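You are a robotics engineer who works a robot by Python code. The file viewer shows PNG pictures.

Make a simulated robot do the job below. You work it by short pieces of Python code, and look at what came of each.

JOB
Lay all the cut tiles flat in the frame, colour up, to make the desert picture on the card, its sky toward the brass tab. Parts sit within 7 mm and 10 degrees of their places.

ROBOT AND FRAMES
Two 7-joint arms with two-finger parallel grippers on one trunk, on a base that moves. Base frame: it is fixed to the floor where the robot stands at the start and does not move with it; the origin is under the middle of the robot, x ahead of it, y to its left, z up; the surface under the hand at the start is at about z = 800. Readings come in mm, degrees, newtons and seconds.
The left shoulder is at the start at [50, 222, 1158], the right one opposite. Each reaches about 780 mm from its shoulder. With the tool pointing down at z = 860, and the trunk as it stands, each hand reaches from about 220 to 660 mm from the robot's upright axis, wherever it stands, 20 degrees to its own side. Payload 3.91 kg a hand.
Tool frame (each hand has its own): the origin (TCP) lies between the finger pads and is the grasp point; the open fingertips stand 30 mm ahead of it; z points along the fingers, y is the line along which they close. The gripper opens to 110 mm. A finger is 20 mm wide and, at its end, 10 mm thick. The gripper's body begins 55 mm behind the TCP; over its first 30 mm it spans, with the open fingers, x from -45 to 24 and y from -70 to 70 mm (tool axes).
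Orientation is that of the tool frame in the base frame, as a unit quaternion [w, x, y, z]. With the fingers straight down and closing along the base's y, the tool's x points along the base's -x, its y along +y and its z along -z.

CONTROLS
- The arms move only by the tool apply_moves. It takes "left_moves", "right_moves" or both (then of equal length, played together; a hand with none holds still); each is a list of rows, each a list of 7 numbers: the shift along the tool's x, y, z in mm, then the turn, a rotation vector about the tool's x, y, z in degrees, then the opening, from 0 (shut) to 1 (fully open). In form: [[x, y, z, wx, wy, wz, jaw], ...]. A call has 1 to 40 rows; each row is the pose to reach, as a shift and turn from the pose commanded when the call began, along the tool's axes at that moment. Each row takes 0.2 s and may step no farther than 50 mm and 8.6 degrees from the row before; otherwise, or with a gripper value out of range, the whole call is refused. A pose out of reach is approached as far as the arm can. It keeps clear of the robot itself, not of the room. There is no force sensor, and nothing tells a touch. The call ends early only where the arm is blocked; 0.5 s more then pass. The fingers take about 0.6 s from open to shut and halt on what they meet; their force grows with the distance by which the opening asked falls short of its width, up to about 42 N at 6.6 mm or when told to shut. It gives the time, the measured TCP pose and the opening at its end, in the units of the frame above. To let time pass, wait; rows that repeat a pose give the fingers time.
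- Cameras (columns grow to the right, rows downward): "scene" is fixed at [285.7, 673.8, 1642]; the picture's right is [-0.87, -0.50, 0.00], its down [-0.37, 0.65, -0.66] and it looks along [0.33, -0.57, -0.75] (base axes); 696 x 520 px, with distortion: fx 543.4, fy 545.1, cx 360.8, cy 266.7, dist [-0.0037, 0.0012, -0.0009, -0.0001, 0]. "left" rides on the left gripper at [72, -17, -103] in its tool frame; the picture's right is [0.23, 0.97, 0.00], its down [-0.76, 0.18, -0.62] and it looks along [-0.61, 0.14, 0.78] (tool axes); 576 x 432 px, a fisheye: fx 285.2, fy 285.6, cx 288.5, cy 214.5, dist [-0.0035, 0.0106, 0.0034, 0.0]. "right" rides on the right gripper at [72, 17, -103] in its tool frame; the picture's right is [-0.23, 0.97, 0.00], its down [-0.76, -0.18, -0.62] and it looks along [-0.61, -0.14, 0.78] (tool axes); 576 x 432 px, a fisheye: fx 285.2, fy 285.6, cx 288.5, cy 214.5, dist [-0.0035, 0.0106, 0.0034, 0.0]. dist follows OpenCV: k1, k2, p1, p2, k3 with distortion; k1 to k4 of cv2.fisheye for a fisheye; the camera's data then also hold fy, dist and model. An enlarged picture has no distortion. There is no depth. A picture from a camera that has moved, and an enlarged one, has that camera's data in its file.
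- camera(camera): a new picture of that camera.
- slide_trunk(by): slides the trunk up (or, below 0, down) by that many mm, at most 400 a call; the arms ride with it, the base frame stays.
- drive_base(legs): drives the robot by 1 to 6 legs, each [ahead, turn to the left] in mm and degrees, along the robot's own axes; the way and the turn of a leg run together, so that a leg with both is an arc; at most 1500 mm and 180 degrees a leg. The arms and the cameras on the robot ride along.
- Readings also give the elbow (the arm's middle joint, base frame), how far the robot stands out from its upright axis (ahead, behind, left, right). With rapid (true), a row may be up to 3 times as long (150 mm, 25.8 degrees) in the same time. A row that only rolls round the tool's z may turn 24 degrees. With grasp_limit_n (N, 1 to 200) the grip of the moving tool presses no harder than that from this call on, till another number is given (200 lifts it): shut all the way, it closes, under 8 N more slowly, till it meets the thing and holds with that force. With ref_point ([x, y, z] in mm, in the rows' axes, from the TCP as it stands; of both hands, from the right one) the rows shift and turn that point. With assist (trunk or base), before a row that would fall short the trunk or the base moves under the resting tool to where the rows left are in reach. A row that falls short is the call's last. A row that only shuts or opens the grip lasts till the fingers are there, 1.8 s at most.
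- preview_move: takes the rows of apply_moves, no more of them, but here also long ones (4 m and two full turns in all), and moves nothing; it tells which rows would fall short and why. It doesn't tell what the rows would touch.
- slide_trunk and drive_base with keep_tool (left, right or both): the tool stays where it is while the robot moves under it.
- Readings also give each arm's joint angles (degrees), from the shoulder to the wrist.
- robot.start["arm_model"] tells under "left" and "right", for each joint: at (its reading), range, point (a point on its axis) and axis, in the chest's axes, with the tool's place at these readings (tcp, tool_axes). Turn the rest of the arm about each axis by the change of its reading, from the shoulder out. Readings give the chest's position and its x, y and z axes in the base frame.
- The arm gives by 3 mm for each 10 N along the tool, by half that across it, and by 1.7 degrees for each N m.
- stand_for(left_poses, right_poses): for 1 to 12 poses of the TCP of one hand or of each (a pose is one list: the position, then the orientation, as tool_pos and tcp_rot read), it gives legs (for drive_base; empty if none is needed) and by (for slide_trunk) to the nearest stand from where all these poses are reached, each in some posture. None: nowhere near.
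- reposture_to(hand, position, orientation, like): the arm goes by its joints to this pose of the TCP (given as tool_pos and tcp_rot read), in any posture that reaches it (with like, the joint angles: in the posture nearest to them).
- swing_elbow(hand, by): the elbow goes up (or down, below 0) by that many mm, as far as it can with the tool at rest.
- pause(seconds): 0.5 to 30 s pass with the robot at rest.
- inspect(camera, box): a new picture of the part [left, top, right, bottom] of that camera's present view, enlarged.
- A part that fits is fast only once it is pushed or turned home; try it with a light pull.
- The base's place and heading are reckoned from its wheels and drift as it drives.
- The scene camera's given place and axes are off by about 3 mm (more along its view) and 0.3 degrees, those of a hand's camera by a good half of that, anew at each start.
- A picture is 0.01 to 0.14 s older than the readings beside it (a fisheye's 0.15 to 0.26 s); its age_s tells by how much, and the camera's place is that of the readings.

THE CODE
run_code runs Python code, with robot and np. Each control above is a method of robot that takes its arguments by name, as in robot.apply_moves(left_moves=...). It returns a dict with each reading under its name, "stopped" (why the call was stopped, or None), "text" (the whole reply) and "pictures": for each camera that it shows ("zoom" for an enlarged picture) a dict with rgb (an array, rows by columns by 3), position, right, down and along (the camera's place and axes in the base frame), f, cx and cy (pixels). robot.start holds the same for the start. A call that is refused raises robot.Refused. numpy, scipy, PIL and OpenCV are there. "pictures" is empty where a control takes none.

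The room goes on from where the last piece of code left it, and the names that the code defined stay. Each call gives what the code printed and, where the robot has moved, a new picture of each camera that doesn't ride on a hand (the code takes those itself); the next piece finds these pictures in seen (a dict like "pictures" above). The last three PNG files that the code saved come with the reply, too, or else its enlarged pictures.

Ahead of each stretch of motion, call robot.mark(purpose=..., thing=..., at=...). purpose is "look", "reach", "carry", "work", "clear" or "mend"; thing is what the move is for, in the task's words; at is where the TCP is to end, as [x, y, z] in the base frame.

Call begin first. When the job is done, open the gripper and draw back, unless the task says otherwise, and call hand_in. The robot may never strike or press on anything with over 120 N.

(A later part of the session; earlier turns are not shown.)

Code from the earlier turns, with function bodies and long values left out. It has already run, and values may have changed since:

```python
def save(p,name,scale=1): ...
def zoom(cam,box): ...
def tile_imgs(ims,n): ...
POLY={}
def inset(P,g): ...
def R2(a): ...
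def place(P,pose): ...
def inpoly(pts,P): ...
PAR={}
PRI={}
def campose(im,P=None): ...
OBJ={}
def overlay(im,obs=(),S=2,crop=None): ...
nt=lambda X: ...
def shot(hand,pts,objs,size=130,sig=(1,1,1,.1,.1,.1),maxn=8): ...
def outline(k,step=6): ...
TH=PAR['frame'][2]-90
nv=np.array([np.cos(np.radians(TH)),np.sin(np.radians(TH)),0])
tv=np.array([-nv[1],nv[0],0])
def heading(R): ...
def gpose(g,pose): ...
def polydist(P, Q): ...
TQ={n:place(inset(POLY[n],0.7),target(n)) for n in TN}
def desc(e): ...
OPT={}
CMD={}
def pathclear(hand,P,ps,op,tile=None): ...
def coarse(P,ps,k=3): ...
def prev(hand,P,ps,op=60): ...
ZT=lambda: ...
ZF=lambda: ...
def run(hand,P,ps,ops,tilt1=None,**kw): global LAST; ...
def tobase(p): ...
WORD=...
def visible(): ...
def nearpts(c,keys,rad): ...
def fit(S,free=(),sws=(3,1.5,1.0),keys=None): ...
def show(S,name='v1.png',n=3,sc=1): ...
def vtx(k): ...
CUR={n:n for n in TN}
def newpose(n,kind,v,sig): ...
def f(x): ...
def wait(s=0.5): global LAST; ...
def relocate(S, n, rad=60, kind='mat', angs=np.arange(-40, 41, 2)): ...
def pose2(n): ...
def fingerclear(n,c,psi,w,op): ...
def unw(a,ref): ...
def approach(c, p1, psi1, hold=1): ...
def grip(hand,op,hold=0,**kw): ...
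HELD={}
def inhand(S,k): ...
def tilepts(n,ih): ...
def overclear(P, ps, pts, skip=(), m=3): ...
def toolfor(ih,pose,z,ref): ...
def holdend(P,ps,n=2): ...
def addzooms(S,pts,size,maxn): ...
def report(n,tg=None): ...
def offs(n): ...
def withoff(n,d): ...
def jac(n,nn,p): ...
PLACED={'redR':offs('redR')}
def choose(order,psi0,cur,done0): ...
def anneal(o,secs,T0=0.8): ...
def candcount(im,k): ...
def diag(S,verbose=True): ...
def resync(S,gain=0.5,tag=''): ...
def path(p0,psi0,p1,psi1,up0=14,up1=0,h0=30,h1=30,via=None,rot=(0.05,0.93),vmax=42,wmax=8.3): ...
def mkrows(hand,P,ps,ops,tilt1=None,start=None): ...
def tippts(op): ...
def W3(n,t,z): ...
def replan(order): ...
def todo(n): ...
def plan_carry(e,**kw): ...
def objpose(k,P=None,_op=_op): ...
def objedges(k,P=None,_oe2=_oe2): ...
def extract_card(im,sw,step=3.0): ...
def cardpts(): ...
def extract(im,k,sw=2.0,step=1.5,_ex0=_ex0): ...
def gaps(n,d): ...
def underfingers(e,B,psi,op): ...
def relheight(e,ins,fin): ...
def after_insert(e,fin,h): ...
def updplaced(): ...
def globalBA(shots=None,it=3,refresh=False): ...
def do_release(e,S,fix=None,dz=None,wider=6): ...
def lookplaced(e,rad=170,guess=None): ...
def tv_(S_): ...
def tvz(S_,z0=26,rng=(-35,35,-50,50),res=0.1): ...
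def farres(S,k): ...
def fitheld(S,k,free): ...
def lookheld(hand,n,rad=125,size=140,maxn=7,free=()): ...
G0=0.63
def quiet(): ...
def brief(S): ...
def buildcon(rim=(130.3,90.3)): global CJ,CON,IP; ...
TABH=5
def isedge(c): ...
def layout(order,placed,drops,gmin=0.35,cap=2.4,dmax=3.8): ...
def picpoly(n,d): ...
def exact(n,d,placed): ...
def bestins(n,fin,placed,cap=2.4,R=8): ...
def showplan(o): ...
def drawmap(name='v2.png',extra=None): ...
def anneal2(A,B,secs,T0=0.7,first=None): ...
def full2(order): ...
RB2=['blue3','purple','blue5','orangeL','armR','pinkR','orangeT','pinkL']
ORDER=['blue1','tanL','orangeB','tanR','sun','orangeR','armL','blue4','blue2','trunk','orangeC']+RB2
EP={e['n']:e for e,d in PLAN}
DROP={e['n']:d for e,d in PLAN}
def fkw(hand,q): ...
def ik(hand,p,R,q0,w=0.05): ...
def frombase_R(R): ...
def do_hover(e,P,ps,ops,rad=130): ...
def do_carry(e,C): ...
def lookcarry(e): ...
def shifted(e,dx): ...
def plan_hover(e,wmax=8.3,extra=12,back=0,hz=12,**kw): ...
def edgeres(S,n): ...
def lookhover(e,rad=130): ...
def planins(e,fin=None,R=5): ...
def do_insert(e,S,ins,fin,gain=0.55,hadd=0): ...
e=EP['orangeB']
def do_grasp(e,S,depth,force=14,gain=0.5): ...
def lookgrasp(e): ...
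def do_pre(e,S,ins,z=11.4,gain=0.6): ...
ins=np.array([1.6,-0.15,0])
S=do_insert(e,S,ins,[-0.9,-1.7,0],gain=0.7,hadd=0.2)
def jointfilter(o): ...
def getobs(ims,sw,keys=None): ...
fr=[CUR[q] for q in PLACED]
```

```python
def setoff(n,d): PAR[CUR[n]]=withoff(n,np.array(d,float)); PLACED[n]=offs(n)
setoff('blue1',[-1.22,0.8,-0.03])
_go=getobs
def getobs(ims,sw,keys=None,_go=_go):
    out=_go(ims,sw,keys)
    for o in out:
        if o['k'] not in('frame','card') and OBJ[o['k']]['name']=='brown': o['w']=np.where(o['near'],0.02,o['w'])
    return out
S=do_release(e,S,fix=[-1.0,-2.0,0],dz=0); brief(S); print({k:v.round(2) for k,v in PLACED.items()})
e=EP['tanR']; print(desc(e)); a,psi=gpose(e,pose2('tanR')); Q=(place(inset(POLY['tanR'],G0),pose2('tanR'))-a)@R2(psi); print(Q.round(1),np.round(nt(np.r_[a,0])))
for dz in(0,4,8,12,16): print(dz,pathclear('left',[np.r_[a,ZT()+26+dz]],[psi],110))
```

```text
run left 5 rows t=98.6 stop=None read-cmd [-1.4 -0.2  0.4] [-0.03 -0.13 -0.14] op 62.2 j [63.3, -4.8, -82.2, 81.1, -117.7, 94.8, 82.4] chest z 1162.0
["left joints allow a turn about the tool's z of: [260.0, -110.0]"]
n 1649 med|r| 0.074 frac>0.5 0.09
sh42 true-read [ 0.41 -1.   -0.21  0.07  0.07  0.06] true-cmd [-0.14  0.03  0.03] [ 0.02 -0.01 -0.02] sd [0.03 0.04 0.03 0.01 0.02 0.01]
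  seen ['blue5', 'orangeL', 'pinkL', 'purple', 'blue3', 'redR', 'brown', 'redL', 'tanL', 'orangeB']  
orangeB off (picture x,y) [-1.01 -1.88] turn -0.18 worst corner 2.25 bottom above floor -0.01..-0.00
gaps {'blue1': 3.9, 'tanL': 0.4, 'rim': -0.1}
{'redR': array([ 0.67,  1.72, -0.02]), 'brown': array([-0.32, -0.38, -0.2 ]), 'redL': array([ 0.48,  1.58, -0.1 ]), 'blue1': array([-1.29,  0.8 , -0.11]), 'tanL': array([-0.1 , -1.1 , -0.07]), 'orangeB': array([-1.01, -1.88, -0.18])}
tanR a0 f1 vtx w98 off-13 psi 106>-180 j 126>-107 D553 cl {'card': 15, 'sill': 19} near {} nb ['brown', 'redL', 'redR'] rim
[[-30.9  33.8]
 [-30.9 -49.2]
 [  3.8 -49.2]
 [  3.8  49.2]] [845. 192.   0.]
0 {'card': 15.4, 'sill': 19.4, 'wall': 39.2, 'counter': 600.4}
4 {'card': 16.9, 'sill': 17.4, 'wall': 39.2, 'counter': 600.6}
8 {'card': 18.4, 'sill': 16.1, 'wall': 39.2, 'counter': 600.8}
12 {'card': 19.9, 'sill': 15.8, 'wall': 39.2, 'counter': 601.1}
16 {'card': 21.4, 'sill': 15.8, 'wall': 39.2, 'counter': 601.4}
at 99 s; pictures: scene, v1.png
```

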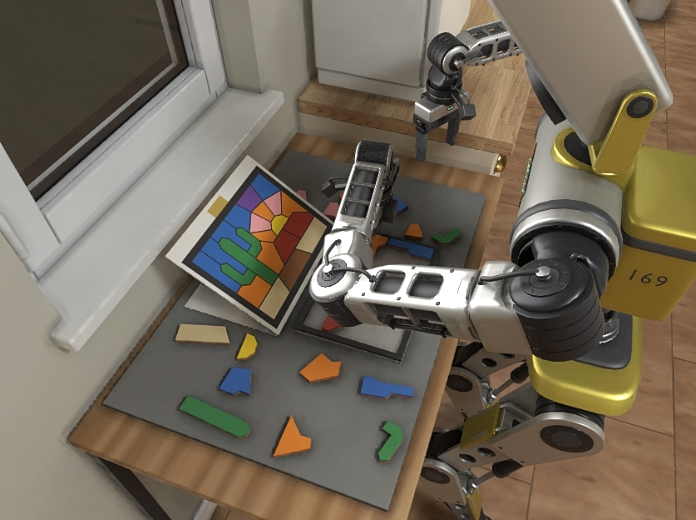

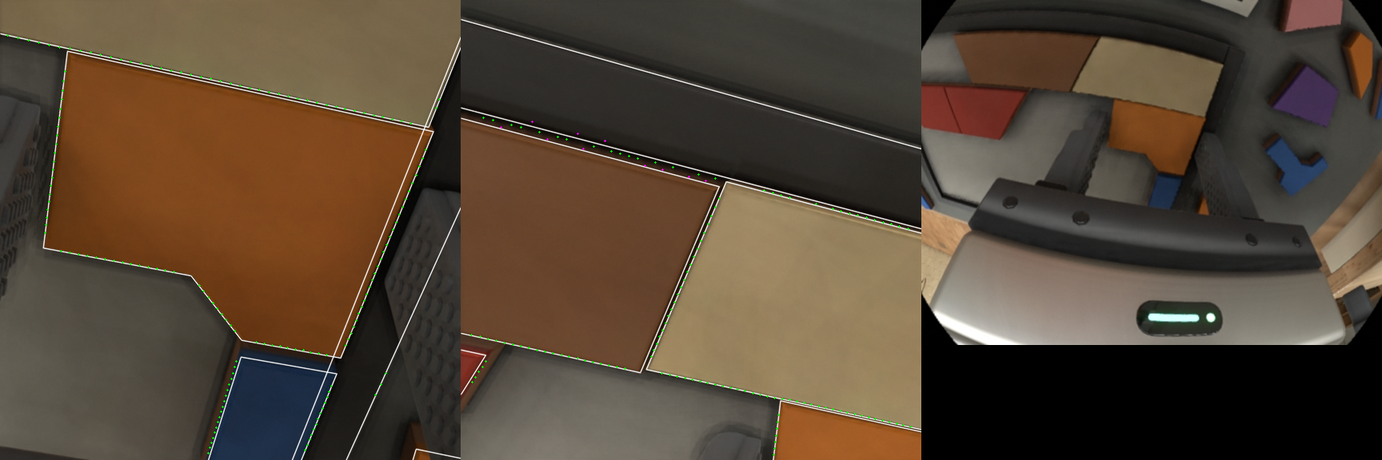

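```python
P,ps,ops=plan_hover(e,via=[W3(590,190,925),W3(690,290,905)],h1=-nv*35+tv*14+np.array([0,0,14.]),extra=14,back=0,hz=11,rot=(0.04,0.85))
for p_,a_,o_ in list(zip(P,ps,ops))[::2]: print(np.round(nt(p_)),round(a_-TH),pathclear('left',[p_],[a_],o_))
print(fingerclear('tanR',a,psi,e['w'],110))
```

```text
tanR 20 rows {'card': 21.0, 'sill': 15.8, 'wall': 36.8, 'counter': 281.2} (11.0, 'tanR') every row is in reach
[ 633. -128.  871.] 0 {'card': 82.3, 'sill': 186.6, 'wall': 223.6, 'counter': 281.2}
[629. -69. 889.] 9 {'card': 87.5, 'sill': 191.4, 'wall': 228.4, 'counter': 339.3}
[630.  -5. 897.] 25 {'card': 81.6, 'sill': 197.5, 'wall': 234.5, 'counter': 401.6}
[635.  51. 902.] 41 {'card': 72.4, 'sill': 205.7, 'wall': 242.7, 'counter': 460.5}
[646. 104. 904.] 57 {'card': 61.7, 'sill': 214.1, 'wall': 251.1, 'counter': 516.8}
[667. 156. 903.] 73 {'card': 47.5, 'sill': 189.0, 'wall': 225.9, 'counter': 569.5}
[705. 201. 898.] 89 {'card': 58.7, 'sill': 149.0, 'wall': 185.5, 'counter': 619.9}
[765. 218. 886.] 104 {'card': 70.6, 'sill': 86.8, 'wall': 120.4, 'counter': 630.0}
[826. 201. 870.] 106 {'card': 36.5, 'sill': 35.0, 'wall': 58.4, 'counter': 610.8}
[845. 192. 864.] 106 {'card': 21.0, 'sill': 15.8, 'wall': 39.2, 'counter': 601.3}
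{'sun': 7.8}
at 99 s; pictures: scene
```

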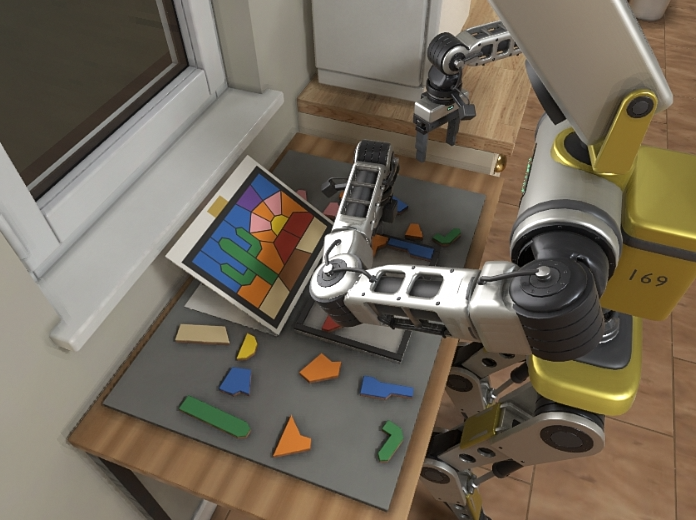

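```python
assert e['hok']; S=do_hover(e,P,ps,ops); print(S['ok'])
z=zoom('scene',[100,240,300,390]); save(tile_imgs([overlay(i,S['ob'],1) for i in S['ims'][:2]]+[S['full']['rgb'],z['rgb']],2),'v1.png',0.8)
```

```text
run left 20 rows t=102.8 stop=None read-cmd [-0.9  1.2 -1.3] [-0.    0.   -0.05] op 110.2 j [68.7, 23.6, -67.4, 53.6, -113.8, 89.0, 132.2] chest z 1161.8
["left joints allow a turn about the tool's z of: [300.0, -40.0]"]
n 362 med|r| 0.043 frac>0.5 0.00
sh43 true-read [ 0.86  1.28 -1.69 -0.   -0.01 -0.03] true-cmd [-0.52  0.6   0.15] [ 0.04 -0.29 -0.05] sd [0.11 0.17 0.12 0.11 0.08 0.06]
  seen ['tanR', 'blue4', 'sun']  
tile change [-0.35 -0.11 -0.16] match 1.00
True
at 103 s; pictures: scene, v1.png
```

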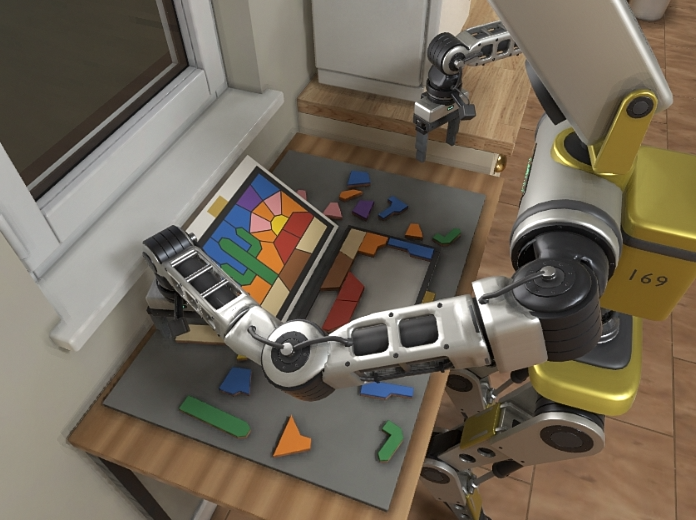

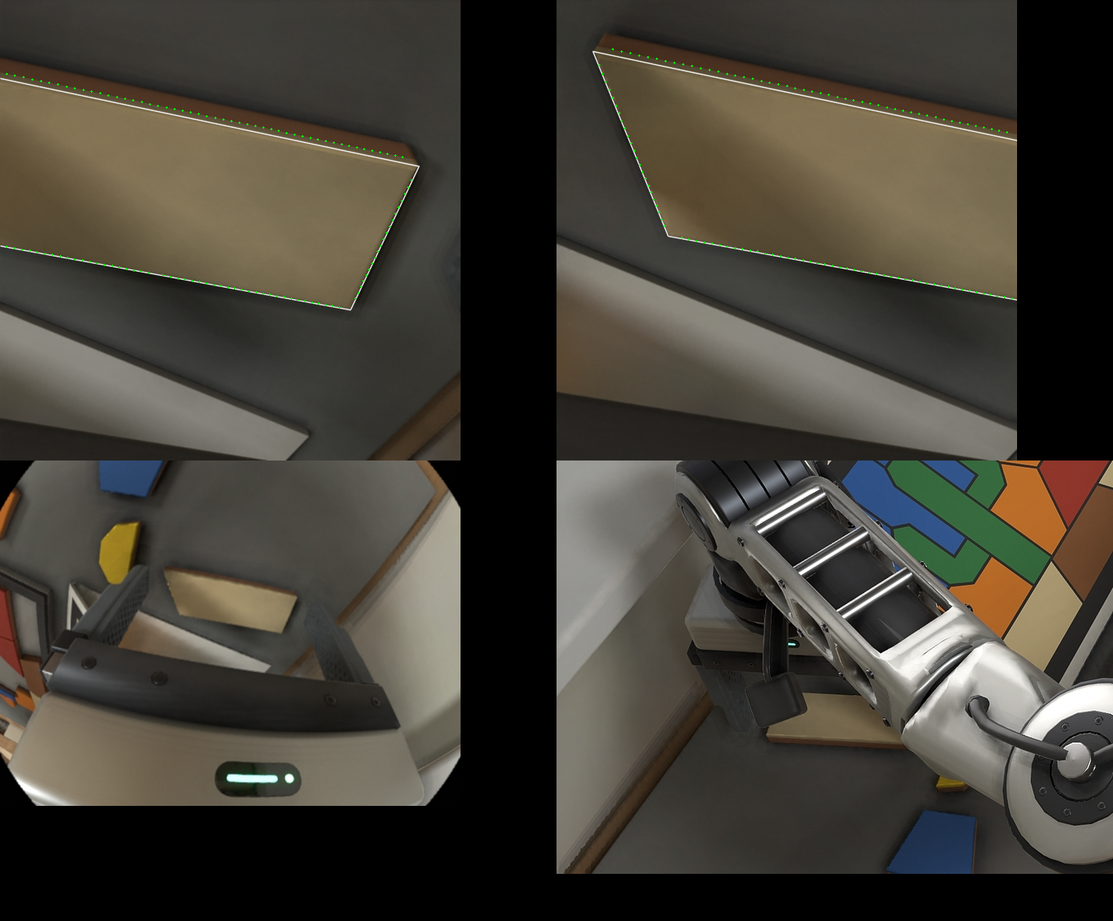

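```python
S=do_grasp(e,S,4.4,force=18); brief(S)
C=plan_carry(e,up0=8,h0=-nv*30+tv*16+np.array([0,0,24.]),via=[W3(700,290,905),W3(600,200,905)],rot=(0.16,0.97),h1=30)
for p_,a_ in list(zip(C['P'],C['ps']))[::2]: print(np.round(nt(p_)),round(a_-TH),pathclear('left',[p_],[a_],98,tilepts('tanR',HELD['left'])))
```

```text
finger room {'sun': 7.5} move [ -0.1  -0.4 -15.4] -0.1
run left 7 rows t=105.6 stop=None read-cmd [-0.1  0.  -0.9] [-0.    0.   -0.05] op 97.5 j [67.4, 22.9, -67.8, 52.1, -114.3, 87.0, 131.6] chest z 1161.8
["left joints allow a turn about the tool's z of: [300.0, -40.0]"]
n 360 med|r| 0.043 frac>0.5 0.00
sh44 true-read [-0.32  1.51 -1.41 -0.1   0.08 -0.02] true-cmd [-0.47 -0.28 -0.43] [-0.07 -0.15  0.02] sd [0.07 0.12 0.1  0.09 0.06 0.05]
  seen ['blue4', 'sun', 'tanR']  
depth 4.8 opening 97.5 width 98.2 tile moved [-0.24 -0.74  0.02] match 1.00
room {'tanR': 1.7, 'sun': 2.4, 'orangeR': 1.9, 'armL': 2.4, 'blue4': 2.4, 'blue2': 2.4, 'trunk': 2.4, 'orangeC': 2.4, 'blue3': 1.7, 'purple': 2.4, 'blue5': 1.7, 'orangeL': 2.2, 'armR': 1.9, 'pinkR': 1.4, 'orangeT': 1.4, 'pinkL': 1.4}
tanR 41 rows {'card': 20.5, 'sill': 20.5, 'wall': 49.6, 'counter': 449.0} (3.9, 'redR') every row is in reach tilt [ 0.12 -0.11  0.  ]
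[840. 194. 859.] 106 {'card': 20.5, 'sill': 20.5, 'wall': 49.7, 'counter': 603.2}
[794. 216. 877.] 103 {'card': 43.9, 'sill': 67.0, 'wall': 95.5, 'counter': 627.7}
[775. 222. 882.] 86 {'card': 52.8, 'sill': 83.0, 'wall': 115.3, 'counter': 637.1}
[757. 224. 886.] 70 {'card': 43.5, 'sill': 98.6, 'wall': 132.8, 'counter': 634.5}
[741. 225. 890.] 53 {'card': 36.7, 'sill': 114.2, 'wall': 151.2, 'counter': 630.3}
[726. 223. 892.] 37 {'card': 40.1, 'sill': 110.8, 'wall': 147.8, 'counter': 623.1}
[711. 219. 894.] 20 {'card': 42.9, 'sill': 113.1, 'wall': 150.1, 'counter': 613.8}
[698. 213. 896.] 3 {'card': 50.5, 'sill': 122.0, 'wall': 159.0, 'counter': 607.9}
[686. 204. 898.] -13 {'card': 65.0, 'sill': 128.4, 'wall': 165.4, 'counter': 599.0}
[676. 195. 898.] -30 {'card': 81.0, 'sill': 139.6, 'wall': 176.6, 'counter': 592.2}
[667. 184. 899.] -46 {'card': 84.0, 'sill': 157.7, 'wall': 194.7, 'counter': 577.6}
[660. 171. 899.] -63 {'card': 70.7, 'sill': 181.9, 'wall': 218.9, 'counter': 550.5}
[655. 158. 898.] -80 {'card': 52.3, 'sill': 197.9, 'wall': 234.6, 'counter': 529.8}
[651. 144. 898.] -96 {'card': 48.7, 'sill': 202.3, 'wall': 238.9, 'counter': 511.9}
[648. 129. 896.] -113 {'card': 49.3, 'sill': 205.6, 'wall': 242.2, 'counter': 494.3}
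[647. 113. 894.] -129 {'card': 51.3, 'sill': 213.0, 'wall': 249.4, 'counter': 484.3}
[648.  96. 892.] -146 {'card': 49.6, 'sill': 215.6, 'wall': 252.6, 'counter': 481.2}
[649.  78. 888.] -162 {'card': 48.3, 'sill': 215.7, 'wall': 252.6, 'counter': 473.1}
[653.  61. 881.] -178 {'card': 46.4, 'sill': 215.2, 'wall': 249.0, 'counter': 456.5}
[656.  53. 871.] -180 {'card': 39.8, 'sill': 211.2, 'wall': 246.5, 'counter': 449.1}
[656.  53. 871.] -180 {'card': 39.8, 'sill': 211.2, 'wall': 246.5, 'counter': 449.1}
at 106 s; pictures: scene, v1.png
```

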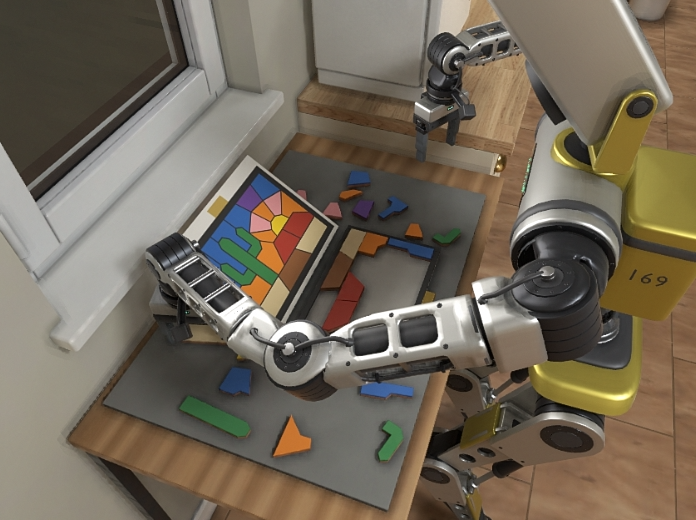

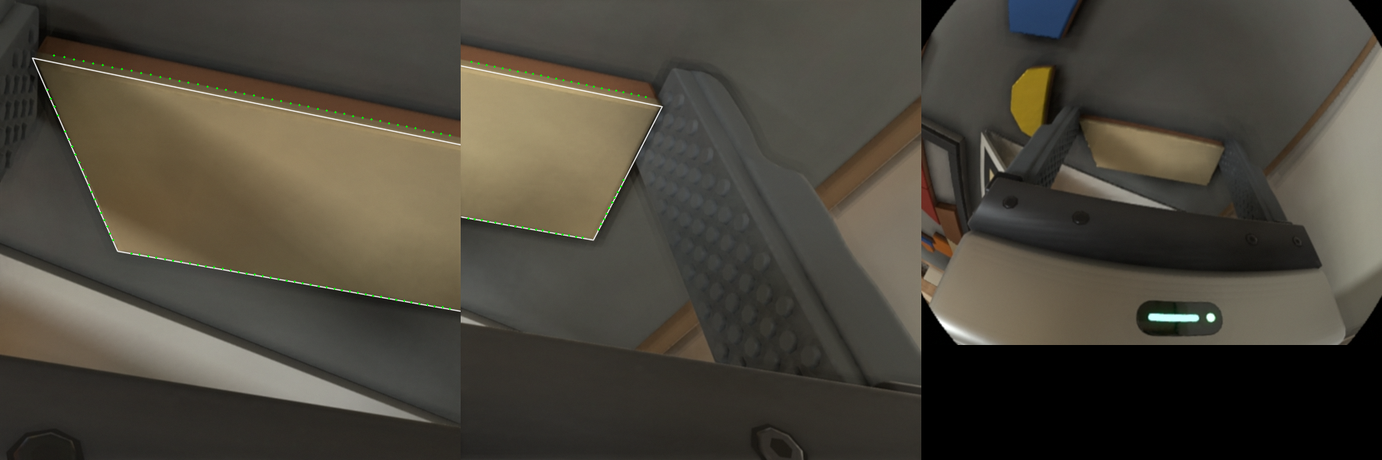

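```python
def plan_carry(e,zend=15,ins=None,**kw):
    hand=e['hand'];n=e['n'];c=CMD[hand]
    if ins is None: L=replan(todo(n)); ins=bestins(n,L[n][0],PLACED,R=4)[0]; ins=L[n][1] if np.linalg.norm(ins[:2]-L[n][0][:2])>8 else ins
    B,psi2,tl=toolfor(HELD[hand],withoff(n,np.array(ins,float)),ZF()+zend,e['psi2'])
    k=dict(up0=15,h0=30,h1=26,wmax=8.5); k.update(kw); P,ps=holdend(*path(c['p'],c['psi'],B,psi2,**k),n=1); tp=tilepts(n,HELD[hand])
    pc_=pathclear(hand,P,ps,e['w'],tp); oc=overclear(P,ps,tp,[n],m=2); pv=prev(hand,*coarse(P,ps,1 if len(P)<=40 else 2),0)['text']
    print(n,len(P),'rows',pc_,oc,pv,'tilt',tl.round(2),'ins',np.round(ins,1)); return dict(P=P,ps=ps,tl=tl,ok=min(pc_.values())>7 and oc[0]>3 and pv.startswith('every') and len(P)<=40)
C=plan_carry(e,zend=17,up0=9,h0=-nv*30+tv*16+np.array([0,0,26.]),via=[W3(700,290,905),W3(600,200,905)],rot=(0.15,0.97),h1=30)
if C['ok']: S=do_carry(e,C); show(S,sc=0.7); ins,fin=planins(e)
```

```text
room {'tanR': 1.7, 'sun': 2.4, 'orangeR': 1.9, 'armL': 2.4, 'blue4': 2.4, 'blue2': 2.4, 'trunk': 2.4, 'orangeC': 2.4, 'blue3': 1.7, 'purple': 2.4, 'blue5': 1.7, 'orangeL': 2.2, 'armR': 1.9, 'pinkR': 1.4, 'orangeT': 1.4, 'pinkL': 1.4}
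tanR 39 rows {'card': 20.2, 'sill': 20.1, 'wall': 49.2, 'counter': 449.0} (6.9, 'redR') every row is in reach tilt [ 0.12 -0.11  0.  ] ins [-0.5  1.1 -0. ]
run left 39 rows t=113.7 stop=None read-cmd [ 0.2 -0.9  0.7] [-0.14  0.22  0.09] op 97.5 j [73.1, 29.2, -89.1, 106.0, -106.2, 87.0, -103.0] chest z 1163.2
["left joints allow a turn about the tool's z of: [70.0, -290.0]"]
n 1531 med|r| 0.054 frac>0.5 0.00
sh45 true-read [ 1.38  1.12 -1.6   0.04 -0.07 -0.1 ] true-cmd [-0.14 -0.26  0.25] [-0.15  0.14  0.16] sd [0.04 0.04 0.03 0.01 0.02 0.01]
  no slip (0.07)
  seen ['orangeC', 'blue2', 'redR', 'brown', 'redL', 'tanL', 'orangeB', 'tanR']  
tanR off (picture x,y) [-0.8   1.38] turn 0.14 worst corner 1.71 bottom above floor 17.05..17.36
  moved? redR [ 0.67  1.72 -0.02] [ 0.19  1.61 -0.02]
  moved? brown [-0.32 -0.38 -0.2 ] [-0.7  -0.31 -0.16]
room {'tanR': 1.8, 'sun': 2.4, 'orangeR': 1.9, 'armL': 2.4, 'blue4': 2.4, 'blue2': 2.4, 'trunk': 2.4, 'orangeC': 2.4, 'blue3': 1.8, 'purple': 2.4, 'blue5': 2.0, 'orangeL': 2.3, 'armR': 1.9, 'pinkR': 1.4, 'orangeT': 1.5, 'pinkL': 1.4}
final [-0.7  0.9 -0. ] {'rim': 1.8, 'redR': 1.9, 'brown': 1.8, 'redL': 1.8} LP ins [-0.7  0.9 -0. ] best ins [-0.6  0.9 -0. ] {'rim': 1.8, 'redR': 2.0, 'brown': 1.8, 'redL': 1.8} path 1.8
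at 114 s; pictures: scene, v1.png
```

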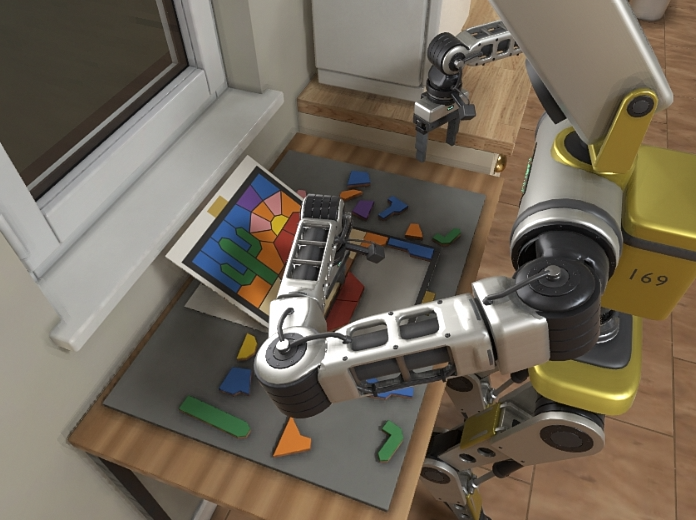

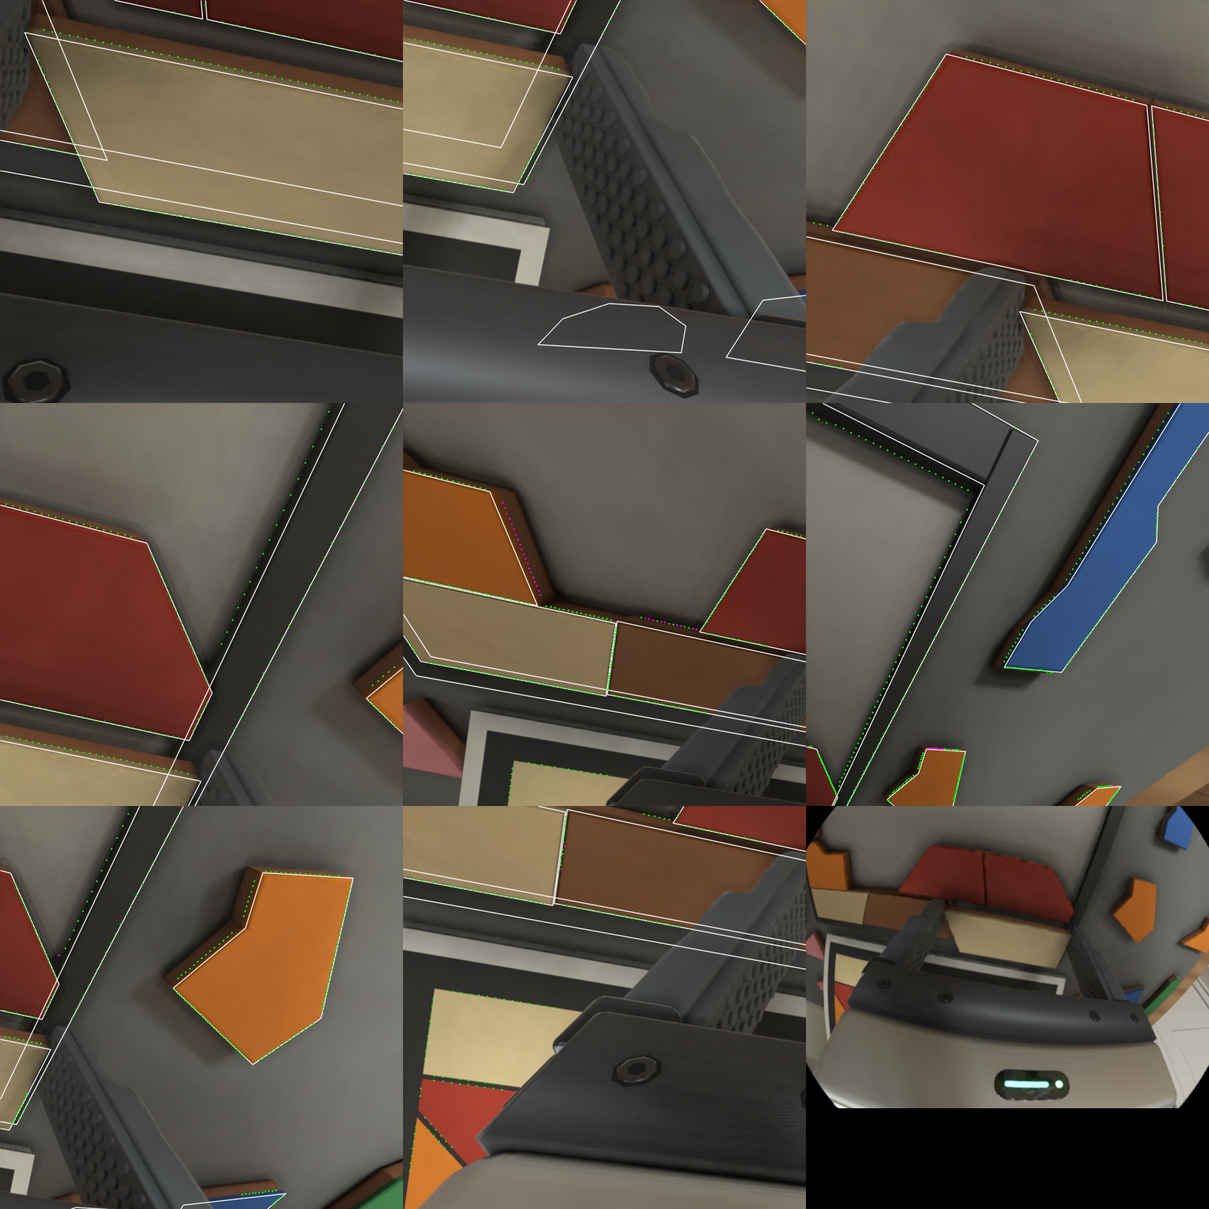

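```python
S=do_pre(e,S,ins,z=11.5); brief(S)
o=offs('tanR')
if min(exact('tanR',o,PLACED).values())>1.0:
    S=do_insert(e,S,ins,ins,gain=0.7,hadd=-0.2); brief(S); print(exact('tanR',offs('tanR'),PLACED))
```

```text
run left 5 rows t=115.3 stop=None read-cmd [ 0.2 -0.9 -0. ] [-0.14  0.22  0.1 ] op 97.5 j [72.6, 29.1, -89.4, 105.6, -106.7, 86.5, -103.1] chest z 1163.2
["left joints allow a turn about the tool's z of: [70.0, -290.0]"]
n 1466 med|r| 0.058 frac>0.5 0.00
sh46 true-read [ 1.64  1.17 -0.24  0.02  0.06 -0.02] true-cmd [ 0.13 -0.65  1.36] [-0.16  0.14  0.21] sd [0.04 0.04 0.03 0.02 0.02 0.01]
  no slip (0.08)
  seen ['orangeC', 'blue2', 'redR', 'brown', 'redL', 'tanL', 'orangeB', 'tanR']  
tanR off (picture x,y) [-1.33  0.98] turn 0.18 worst corner 1.78 bottom above floor 12.65..12.98
error to ins [-0.69  0.1   0.21] {'rim': 2.0, 'redR': 1.7, 'brown': 1.2, 'redL': 1.9}
insert [-0.6  0.9 -0. ] {'rim': 1.8, 'redR': 2.0, 'brown': 1.9, 'redL': 1.8} final [-0.6  0.9 -0. ] height 5.6 ['brown', 'redL', 'redR', 'rim']
run left 7 rows t=116.8 stop=None read-cmd [-0.3  0.3 -0. ] [-0.1  -0.23 -0.59] op 97.5 j [72.1, 29.0, -90.0, 105.3, -107.8, 85.8, -103.6] chest z 1163.2
["left joints allow a turn about the tool's z of: [70.0, -290.0]"]
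n 1493 med|r| 0.056 frac>0.5 0.00
sh47 true-read [ 0.02 -0.7   0.07 -0.11 -0.03 -0.07] true-cmd [ 0.4  -0.02  0.27] [-0.   -0.25 -0.34] sd [0.04 0.04 0.03 0.02 0.02 0.01]
  no slip (0.06)
  seen ['orangeC', 'blue2', 'redR', 'brown', 'redL', 'tanL', 'tanR']  
tanR off (picture x,y) [-0.84  0.32] turn -0.37 worst corner 1.10 bottom above floor 5.81..6.02
  moved? redL [0.58 1.43 0.14] [0.2  1.33 0.13]
error to aim [-0.2  -0.56 -0.34] gaps {'redL': 1.9, 'redR': 2.4, 'brown': 1.4, 'rim': 1.0}
{'rim': 1.2019542916843307, 'redR': 2.3977229672009495, 'brown': 1.364534560689488, 'redL': 1.9398057812220248}
at 117 s; pictures: scene, v1.png
```

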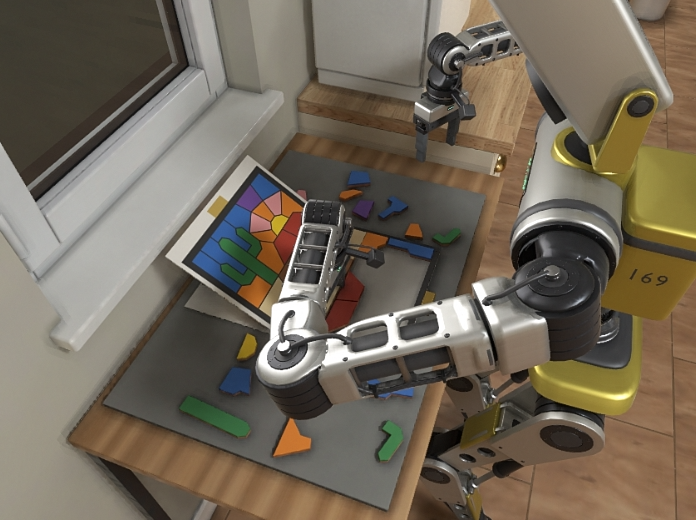

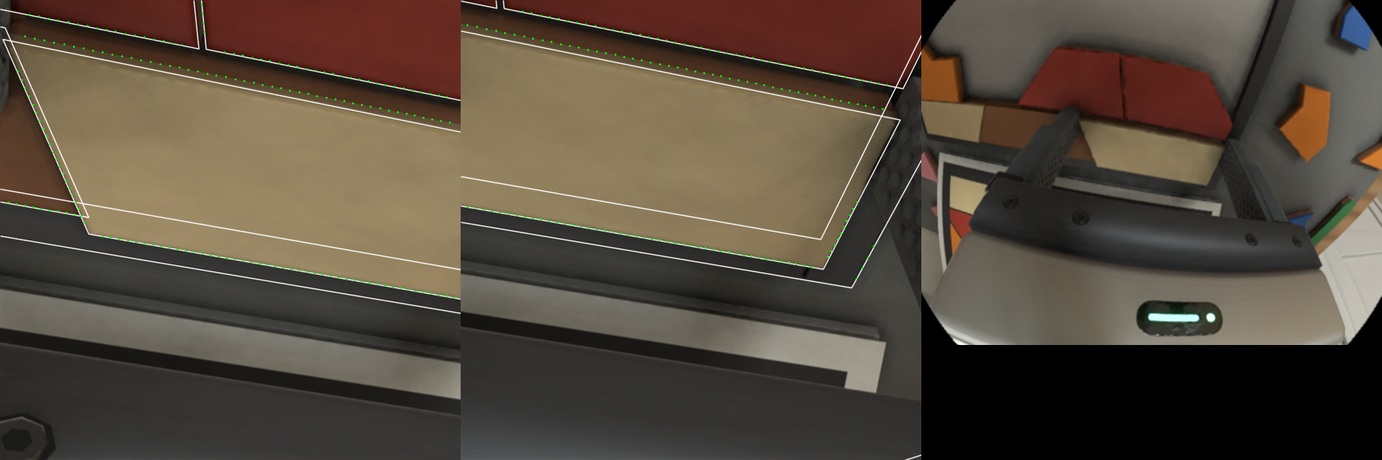

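```python
S=do_release(e,S,fix=[-0.7,1.1,0],dz=-0.6,wider=8); show(S,sc=0.7); print({k:v.round(2) for k,v in PLACED.items()})
```

```text
run left 5 rows t=118.1 stop=None read-cmd [ 0.3 -0.7  0.1] [-0.09 -0.05 -0.11] op 106.7 j [72.0, 29.1, -90.0, 105.4, -107.8, 85.7, -103.5] chest z 1163.2
["left joints allow a turn about the tool's z of: [70.0, -290.0]"]
n 1530 med|r| 0.035 frac>0.5 0.00
sh48 true-read [ 0.88 -0.22 -0.38 -0.06 -0.05 -0.11] true-cmd [ 0.05 -0.47  0.38] [-0.1  -0.16 -0.04] sd [0.04 0.04 0.03 0.02 0.02 0.01]
  seen ['orangeC', 'blue2', 'redR', 'brown', 'redL', 'tanL', 'orangeB', 'tanR']  
tanR off (picture x,y) [-1.04  0.64] turn -0.38 worst corner 1.46 bottom above floor 0.00..0.01
  moved? redL [0.2  1.33 0.13] [-2.21  1.54 -0.57]
gaps {'redL': 1.7, 'redR': 2.1, 'brown': 1.1, 'rim': 1.3}
{'redR': array([0.23, 1.69, 0.04]), 'brown': array([-0.41, -0.1 , -0.12]), 'redL': array([-2.21,  1.54, -0.57]), 'blue1': array([-1.29,  0.8 , -0.11]), 'tanL': array([-0.07, -0.9 , -0.2 ]), 'orangeB': array([-0.1 , -1.76, -0.15]), 'tanR': array([-1.04,  0.64, -0.38])}
at 118 s; pictures: scene, v1.png
```

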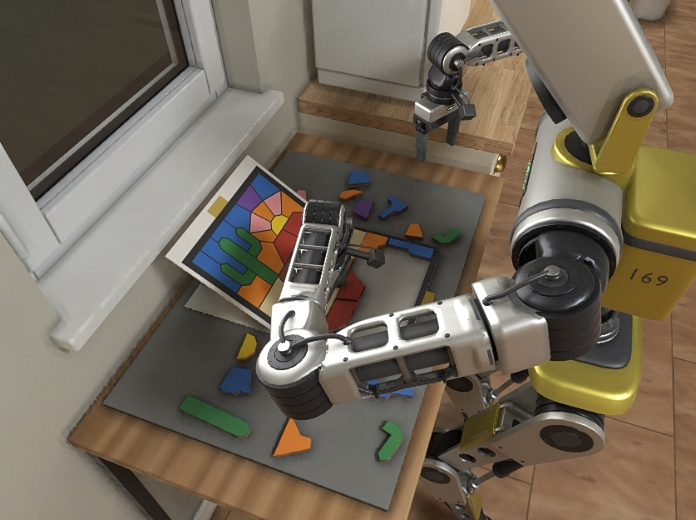

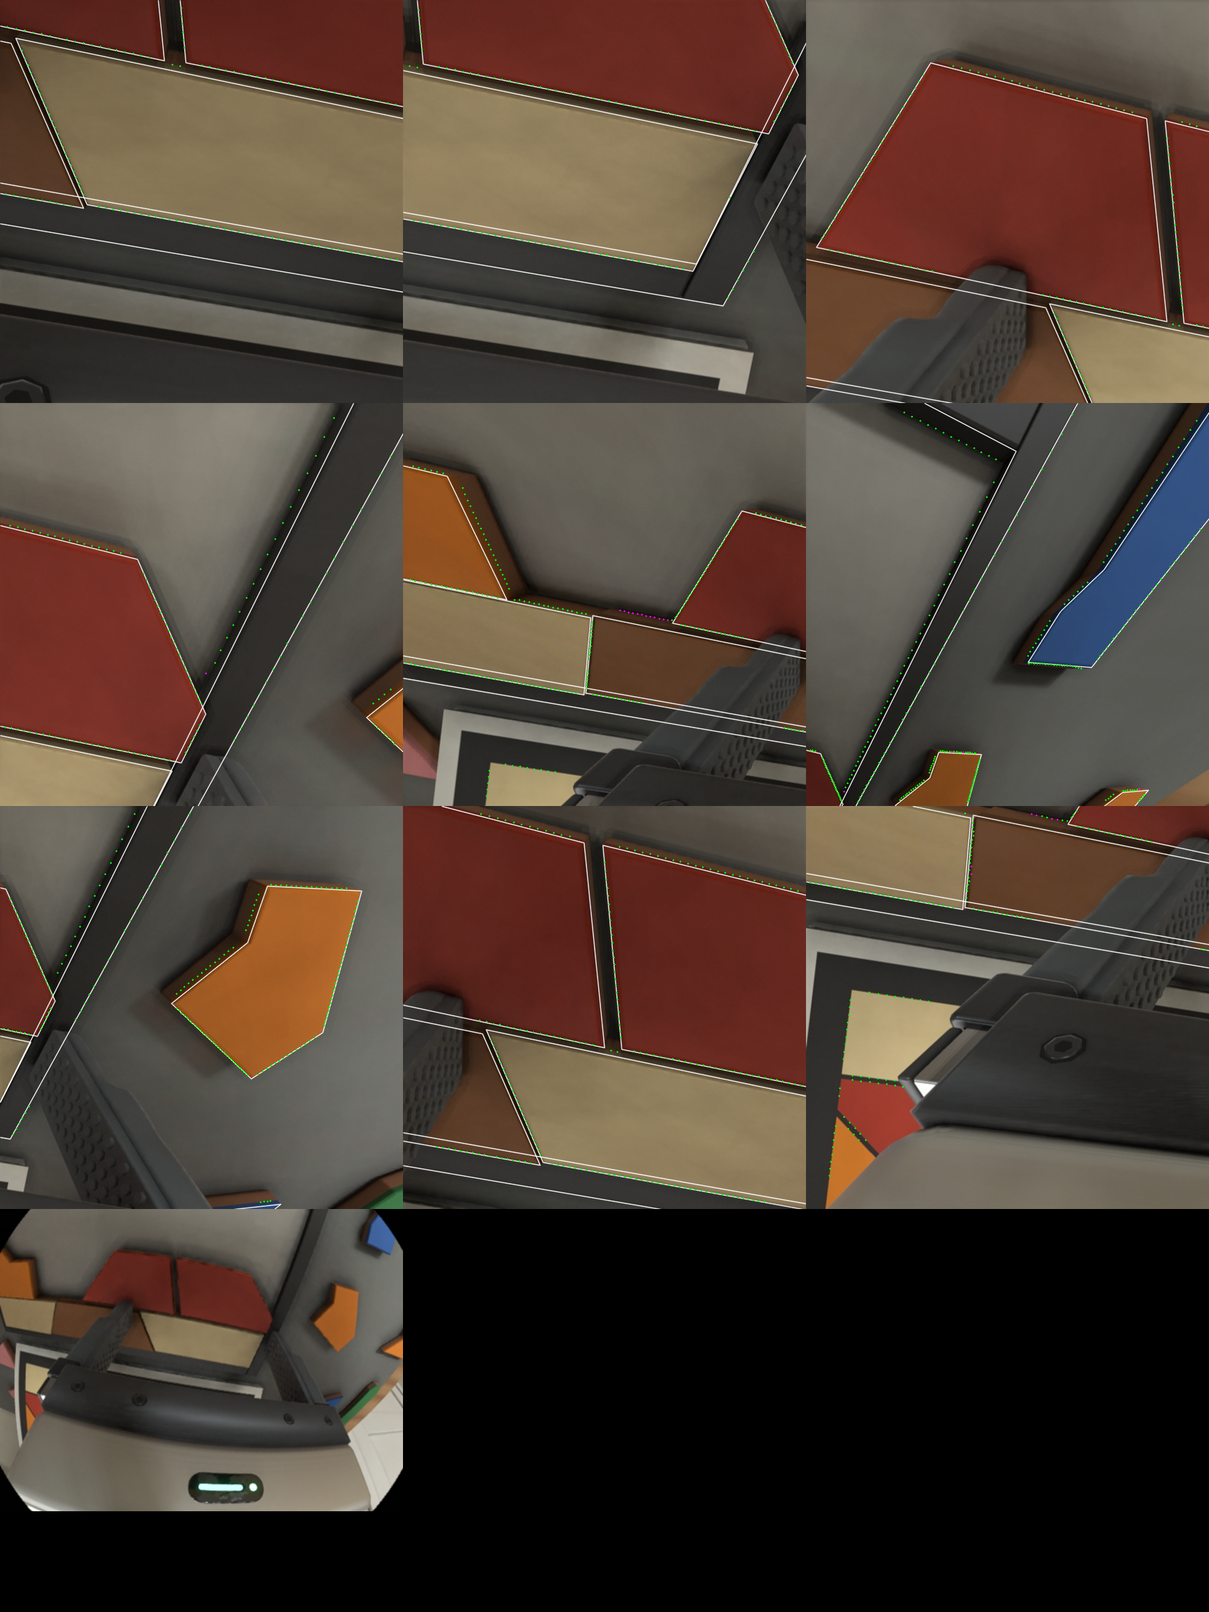

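```python
setoff('orangeB',[-1.0,-1.88,-0.15])
_go2=getobs
def getobs(ims,sw,keys=None,_go=_go2):
    out=_go(ims,sw,keys)
    for o in out:
        if o['k'] not in('frame','card') and OBJ[o['k']]['name'][:3]=='ora': o['w']=np.where(o['near'],np.minimum(o['w'],0.15),o['w'])
    return out
def nearfree(hand,n,R=62):
    p=CMD[hand]['p'][:2]; Q=place(POLY[n],np.r_[objpose(CUR[n])[0][:2],heading(objpose(CUR[n])[1])]) if False else TQ[n]
    return [CUR[q] for q in PLACED if q!=n and min(polydist(TQ[q],Q).min(),polydist(Q,TQ[q]).min())<40]
def lookcarry(e,sig=.15):
    hand=e['hand'];n=e['n']; fr=nearfree(hand,n)
    for k in fr: PRI[k]=(PAR[k].copy(),np.array([sig,sig,sig]))
    S=lookheld(hand,n,rad=170,maxn=8,free=fr); S['diag']=diag(S); report(n); updplaced(); return S
def after_insert(e,fin,h,sig=.3):
    n=e['n']; S=lookcarry(e,sig); o=offs(n); print('error to aim',(o-fin).round(2),'gaps',{k:round(v,1) for k,v in exact(n,o,PLACED).items()}); S['fin']=fin; S['h']=h; return S
def lookplaced(e,rad=170,guess=None):
    hand=e['hand'];n=e['n']; c=CMD[hand]; k=newpose(n,'floor',pose2(n) if guess is None else guess,[2,2,3])
    keys=[q for q in visible() if q=='frame' or np.linalg.norm(objpose(q)[0][:2]-c['p'][:2])<rad+90]
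    S=shot(hand,outline(k,4),keys,size=140,maxn=2,sig=(1.5,1.5,1.5,.15,.15,.15)); S['cmd']=dict(c)
    addzooms(S,nearpts(c['p'],keys,90),140,2); addzooms(S,nearpts(c['p'],keys,rad),160,4); addzooms(S,cardpts(),150,2)
    fr=nearfree(hand,n)
    for q in fr: PRI[q]=(PAR[q].copy(),np.array([.25,.25,.25]))
    fit(S,[k]+fr); S['diag']=diag(S); report(n); PLACED[n]=offs(n); updplaced(); print('gaps',{k:round(v,1) for k,v in exact(n,PLACED[n],PLACED).items()},'match %.2f'%S['diag'].get(n,0)); resync(S,0.3,'released'); return S
FM=1.9
def relheight(e,ins,fin):
    hand=e['hand']; n=e['n']; depth=40-HELD[hand][0][2]; h=0.4; what=[]
    for d in(ins,fin):
        B,psi,tl=toolfor(HELD[hand],withoff(n,d),ZF(),CMD[hand]['psi']); nb,rim,tab=underfingers(e,B,psi,e['w']+(6 if d is fin else 0))
        if rim: h=max(h,depth-10+5+1.5); what.append('rim')
        if tab: h=max(h,depth-10+TABH+1.7); what.append('tab')
        if nb: h=max(h,depth+FM); what+=nb
    return h,sorted(set(what))
PLp={k:v.copy() for k,v in PLACED.items()}; PLp.update(tanR=np.array([-0.5,-0.4,0]),redR=np.array([.6,-0.9,0]),redL=np.array([.9,-0.9,0]),brown=np.array([-0.4,-0.6,0]))
def tryorder(order,PL,hand='left',verbose=True):
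    t,out=choose(order,{h:CMD[h]['psi'] for h in CMD},hand,PL); L=layout(order,PL,{e['n'] for e,d in out if d}); pl=dict(PL); s=''
    for e,dr in out:
        v=L[0][e['n']]; d,cx,cp_=bestins(e['n'],v[0],pl,R=3); pl[e['n']]=v[0]; s+=' %s%s(%.0f>%.0f %.1f)'%(e['n'],'*' if dr else '',e['psi']-TH,e['psi2']-TH,cx)
    print(round(t+2.5*L[1],1),s); return out
for A in(['armL','orangeC','sun','orangeR','blue4','blue2','trunk'],['blue2','armL','orangeC','sun','orangeR','blue4','trunk'],['armL','blue2','orangeC','sun','orangeR','trunk','blue4'],['armL','blue2','trunk','orangeC','sun','orangeR','blue4']): out=tryorder(A+RB2,PLp)
for n in['armL','blue2','orangeC','sun','trunk']:
    for e_ in OPT[n][:6]: print('   s=%.2f'%e_['s'],desc(e_))
```

```text
26.3  armL*(-107>-0 2.4) orangeC*(-24>-90 2.4) sun*(-82>-90 2.4) orangeR*(-88>-0 2.4) blue4(11>-167 2.4) blue2*(-171>-0 2.4) trunk*(-5>0 2.3) blue3(154>90 2.0) purple(92>90 2.4) blue5(100>72 2.1) orangeL*(53>51 1.9) armR*(69>-0 2.0) pinkR*(-104>-60 2.4) orangeT*(9>82 2.4) pinkL*(84>192 2.4)
29.5  blue2*(-171>-0 2.4) armL*(-107>-0 1.8) orangeC*(-24>-90 2.4) sun*(-82>-90 2.4) orangeR*(-88>-0 2.4) blue4(11>-167 2.4) trunk*(-5>0 1.9) blue3(154>90 1.9) purple(92>90 2.4) blue5(100>72 1.7) orangeL*(53>51 1.9) armR*(69>-0 2.1) pinkR*(-104>-60 2.3) orangeT*(9>82 2.3) pinkL*(84>192 2.2)
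26.7  armL*(-107>-0 2.4) blue2*(9>-180 2.4) orangeC*(-148>-214 2.4) sun*(-82>-90 2.4) orangeR*(-88>-0 2.4) trunk*(-5>0 2.3) blue4(11>-167 2.4) blue3(154>90 2.0) purple(92>90 2.4) blue5(100>72 2.1) orangeL*(53>51 1.9) armR*(69>-0 2.0) pinkR*(-104>-60 2.4) orangeT*(9>82 2.4) pinkL*(84>192 2.4)
26.2  armL*(-107>-0 2.4) blue2*(9>-180 2.4) trunk*(-5>0 2.4) orangeC*(-24>-90 2.4) sun*(-82>-90 2.4) orangeR*(-88>-0 2.4) blue4(11>-167 2.4) blue3(154>90 2.0) purple(92>90 2.4) blue5(100>72 2.1) orangeL*(53>51 2.2) armR*(69>-0 2.0) pinkR*(-104>-60 2.4) orangeT*(9>82 2.4) pinkL*(84>192 2.4)
   s=0.82 armL a0 f1 par w19 off7 psi -107>-0 j -41>92 D211 cl {} near {} nb ['blue1', 'blue2']
   s=0.82 armL a0 f-1 par w19 off7 psi 73>-180 j 139>-88 D211 cl {} near {} nb ['blue1', 'blue2']
   s=0.53 armL a90 f-1 par w19 off-19 psi -197>-90 j -122>-2 D217 cl {} near {} nb ['blue2', 'orangeB', 'trunk']
   s=0.46 armL a0 f1 par w37 off-5 psi -107>0 j -37>90 D212 cl {} near {} nb ['blue1', 'blue2', 'orangeB', 'trunk']
   s=0.46 armL a0 f-1 par w37 off-5 psi 73>-180 j 143>-90 D212 cl {} near {} nb ['blue1', 'blue2', 'orangeB', 'trunk']
   s=0.42 armL a0 f1 par w37 off-4 psi -107>-0 j -37>90 D212 cl {} near {} nb ['blue1', 'blue2', 'trunk']
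   s=0.95 blue2 a0 f1 par w27 off-2 psi -171>-0 j -83>101 D235 cl {} near {} nb ['armL', 'blue1', 'trunk']
   s=0.95 blue2 a0 f-1 par w27 off-2 psi 9>-180 j 97>-79 D235 cl {} near {} nb ['armL', 'blue1', 'trunk']
   s=0.44 blue2 a0 f1 par w34 off22 psi -171>0 j -88>106 D256 cl {} near {} nb ['blue1', 'blue3', 'trunk']
   s=0.44 blue2 a0 f-1 par w34 off22 psi 9>-180 j 92>-74 D256 cl {} near {} nb ['blue1', 'blue3', 'trunk']
   s=0.85 orangeC a90 f-1 par w53 off6 psi -24>-90 j 41>-5 D346 cl {} near {} nb ['armR', 'brown', 'redL']
   s=0.82 orangeC a90 f-1 par w53 off7 psi -24>-90 j 41>-5 D347 cl {} near {} nb ['armR', 'brown']
   s=0.78 orangeC a146 f1 vtx w50 off-3 psi -148>-214 j -80>-127 D340 cl {} near {} nb ['armR', 'redL', 'trunk']
   s=0.78 orangeC a146 f-1 vtx w50 off-3 psi 32>-34 j 100>53 D340 cl {} near {} nb ['armR', 'redL', 'trunk']
   s=0.68 orangeC a90 f-1 par w53 off13 psi -24>-90 j 40>-5 D352 cl {} near {} nb ['armR', 'brown', 'trunk']
   s=0.65 orangeC a0 f1 vtx w52 off7 psi 66>-0 j 134>87 D334 cl {} near {} nb ['orangeL', 'redL', 'trunk']
   s=1.00 sun a90 f1 par w25 off0 psi -82>-90 j -41>-2 D471 cl {} near {} nb ['orangeT', 'pinkL', 'pinkR', 'redL', 'redR']
   s=0.97 sun a90 f1 par w25 off-1 psi -82>-90 j -41>-2 D471 cl {} near {} nb ['orangeT', 'pinkL', 'redL', 'redR']
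   s=0.95 sun a90 f1 par w25 off2 psi -82>-90 j -42>-2 D470 cl {} near {} nb ['orangeT', 'pinkR', 'redL', 'redR']
   s=0.65 sun a90 f1 par w25 off8 psi -82>-90 j -42>-2 D469 cl {} near {} nb ['orangeT', 'pinkR', 'redR']
   s=1.00 trunk a0 f-1 par w27 off0 psi -5>0 j 18>92 D475 cl {} near {} nb ['armL', 'armR', 'blue2', 'orangeC']
   s=0.93 trunk a0 f-1 par w27 off-3 psi -5>0 j 18>93 D472 cl {} near {} nb ['armL', 'armR', 'blue2', 'blue3']
   s=0.88 trunk a0 f-1 par w27 off-5 psi -5>-0 j 18>93 D471 cl {} near {} nb ['armR', 'blue2', 'blue3']
   s=0.78 trunk a0 f1 par w27 off0 psi -185>-180 j -162>-88 D475 cl {} near {} nb ['armL', 'armR', 'blue2', 'orangeC']
   s=0.71 trunk a0 f1 par w27 off-3 psi -185>-180 j -162>-87 D472 cl {} near {} nb ['armL', 'armR', 'blue2', 'blue3']
   s=0.67 trunk a0 f1 par w27 off-5 psi -185>-180 j -162>-87 D471 cl {} near {} nb ['armR', 'blue2', 'blue3']
at 118 s; pictures: none, as the robot has not moved
```

```python
def setorder(order,PL,hand):
    global ORDER,EP,DROP
    ORDER=list(order); out=tryorder(order,PL,hand); EP={e['n']:e for e,d in out}; DROP={e['n']:d for e,d in out}
setorder(['armL','orangeC','sun','orangeR','blue4','blue2','trunk']+RB2,PLp,'left')
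def replan(order):
    drops={q for q in order if DROP[q]}; PL=dict(PLACED)
    if PLp: PL.update({k:v for k,v in PLp.items() if k in PUSH})
    L=layout(order,PL,drops); assert L is not None
    print('room',{q:round(float(v[2]),1) for q,v in L[0].items()}); return L[0]
PUSH={'tanR','redR','redL','brown'}
e=EP['armL']; a,psi=gpose(e,pose2('armL')); print((place(inset(POLY['armL'],G0),pose2('armL'))-a)@R2(psi))
P,ps,ops=plan_hover(e,extra=14,h0=22,h1=20)
for p_,a_ in list(zip(P,ps))[::2]: print(np.round(nt(p_)),round(a_-TH))
```

```text
26.3  armL*(-107>-0 2.4) orangeC*(-24>-90 2.4) sun*(-82>-90 2.4) orangeR*(-88>-0 2.4) blue4(11>-167 2.4) blue2*(-171>-0 2.4) trunk*(-5>0 2.3) blue3(154>90 2.0) purple(92>90 2.4) blue5(100>72 2.1) orangeL*(53>51 1.9) armR*(69>-0 2.0) pinkR*(-104>-60 2.4) orangeT*(9>82 2.4) pinkL*(84>192 2.4)
[[-2.22420092e+01 -9.37000000e+00]
 [ 2.11942426e+01 -9.37000000e+00]
 [ 3.28251971e+01  2.26095454e+00]
 [ 3.28251971e+01  2.73700000e+01]
 [ 1.40851971e+01  2.73700000e+01]
 [ 1.40851971e+01  9.37000000e+00]
 [-2.22420092e+01  9.37000000e+00]
 [-2.97380092e+01 -5.92851431e-15]]
armL 14 rows {'card': 63.8, 'sill': 212.6, 'wall': 247.2, 'counter': 442.8} (14.2, 'armL') left hand would fall short: row 10, 11, 12, 13, 14 (row 10: joint 4 at its end (1 is at the shoulder); short by 25.0 mm and 7.0 degrees; the last pose is in reach with the trunk moved by 50.0 mm; with assist the robot looks for a place from which the rows are in reach)
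[655.  53. 876.] -180
[618.  95. 885.] -170
[582. 135. 886.] -153
[550. 172. 884.] -137
[515. 211. 881.] -120
[480. 250. 874.] -107
[467. 265. 865.] -107
at 118 s; pictures: scene
```

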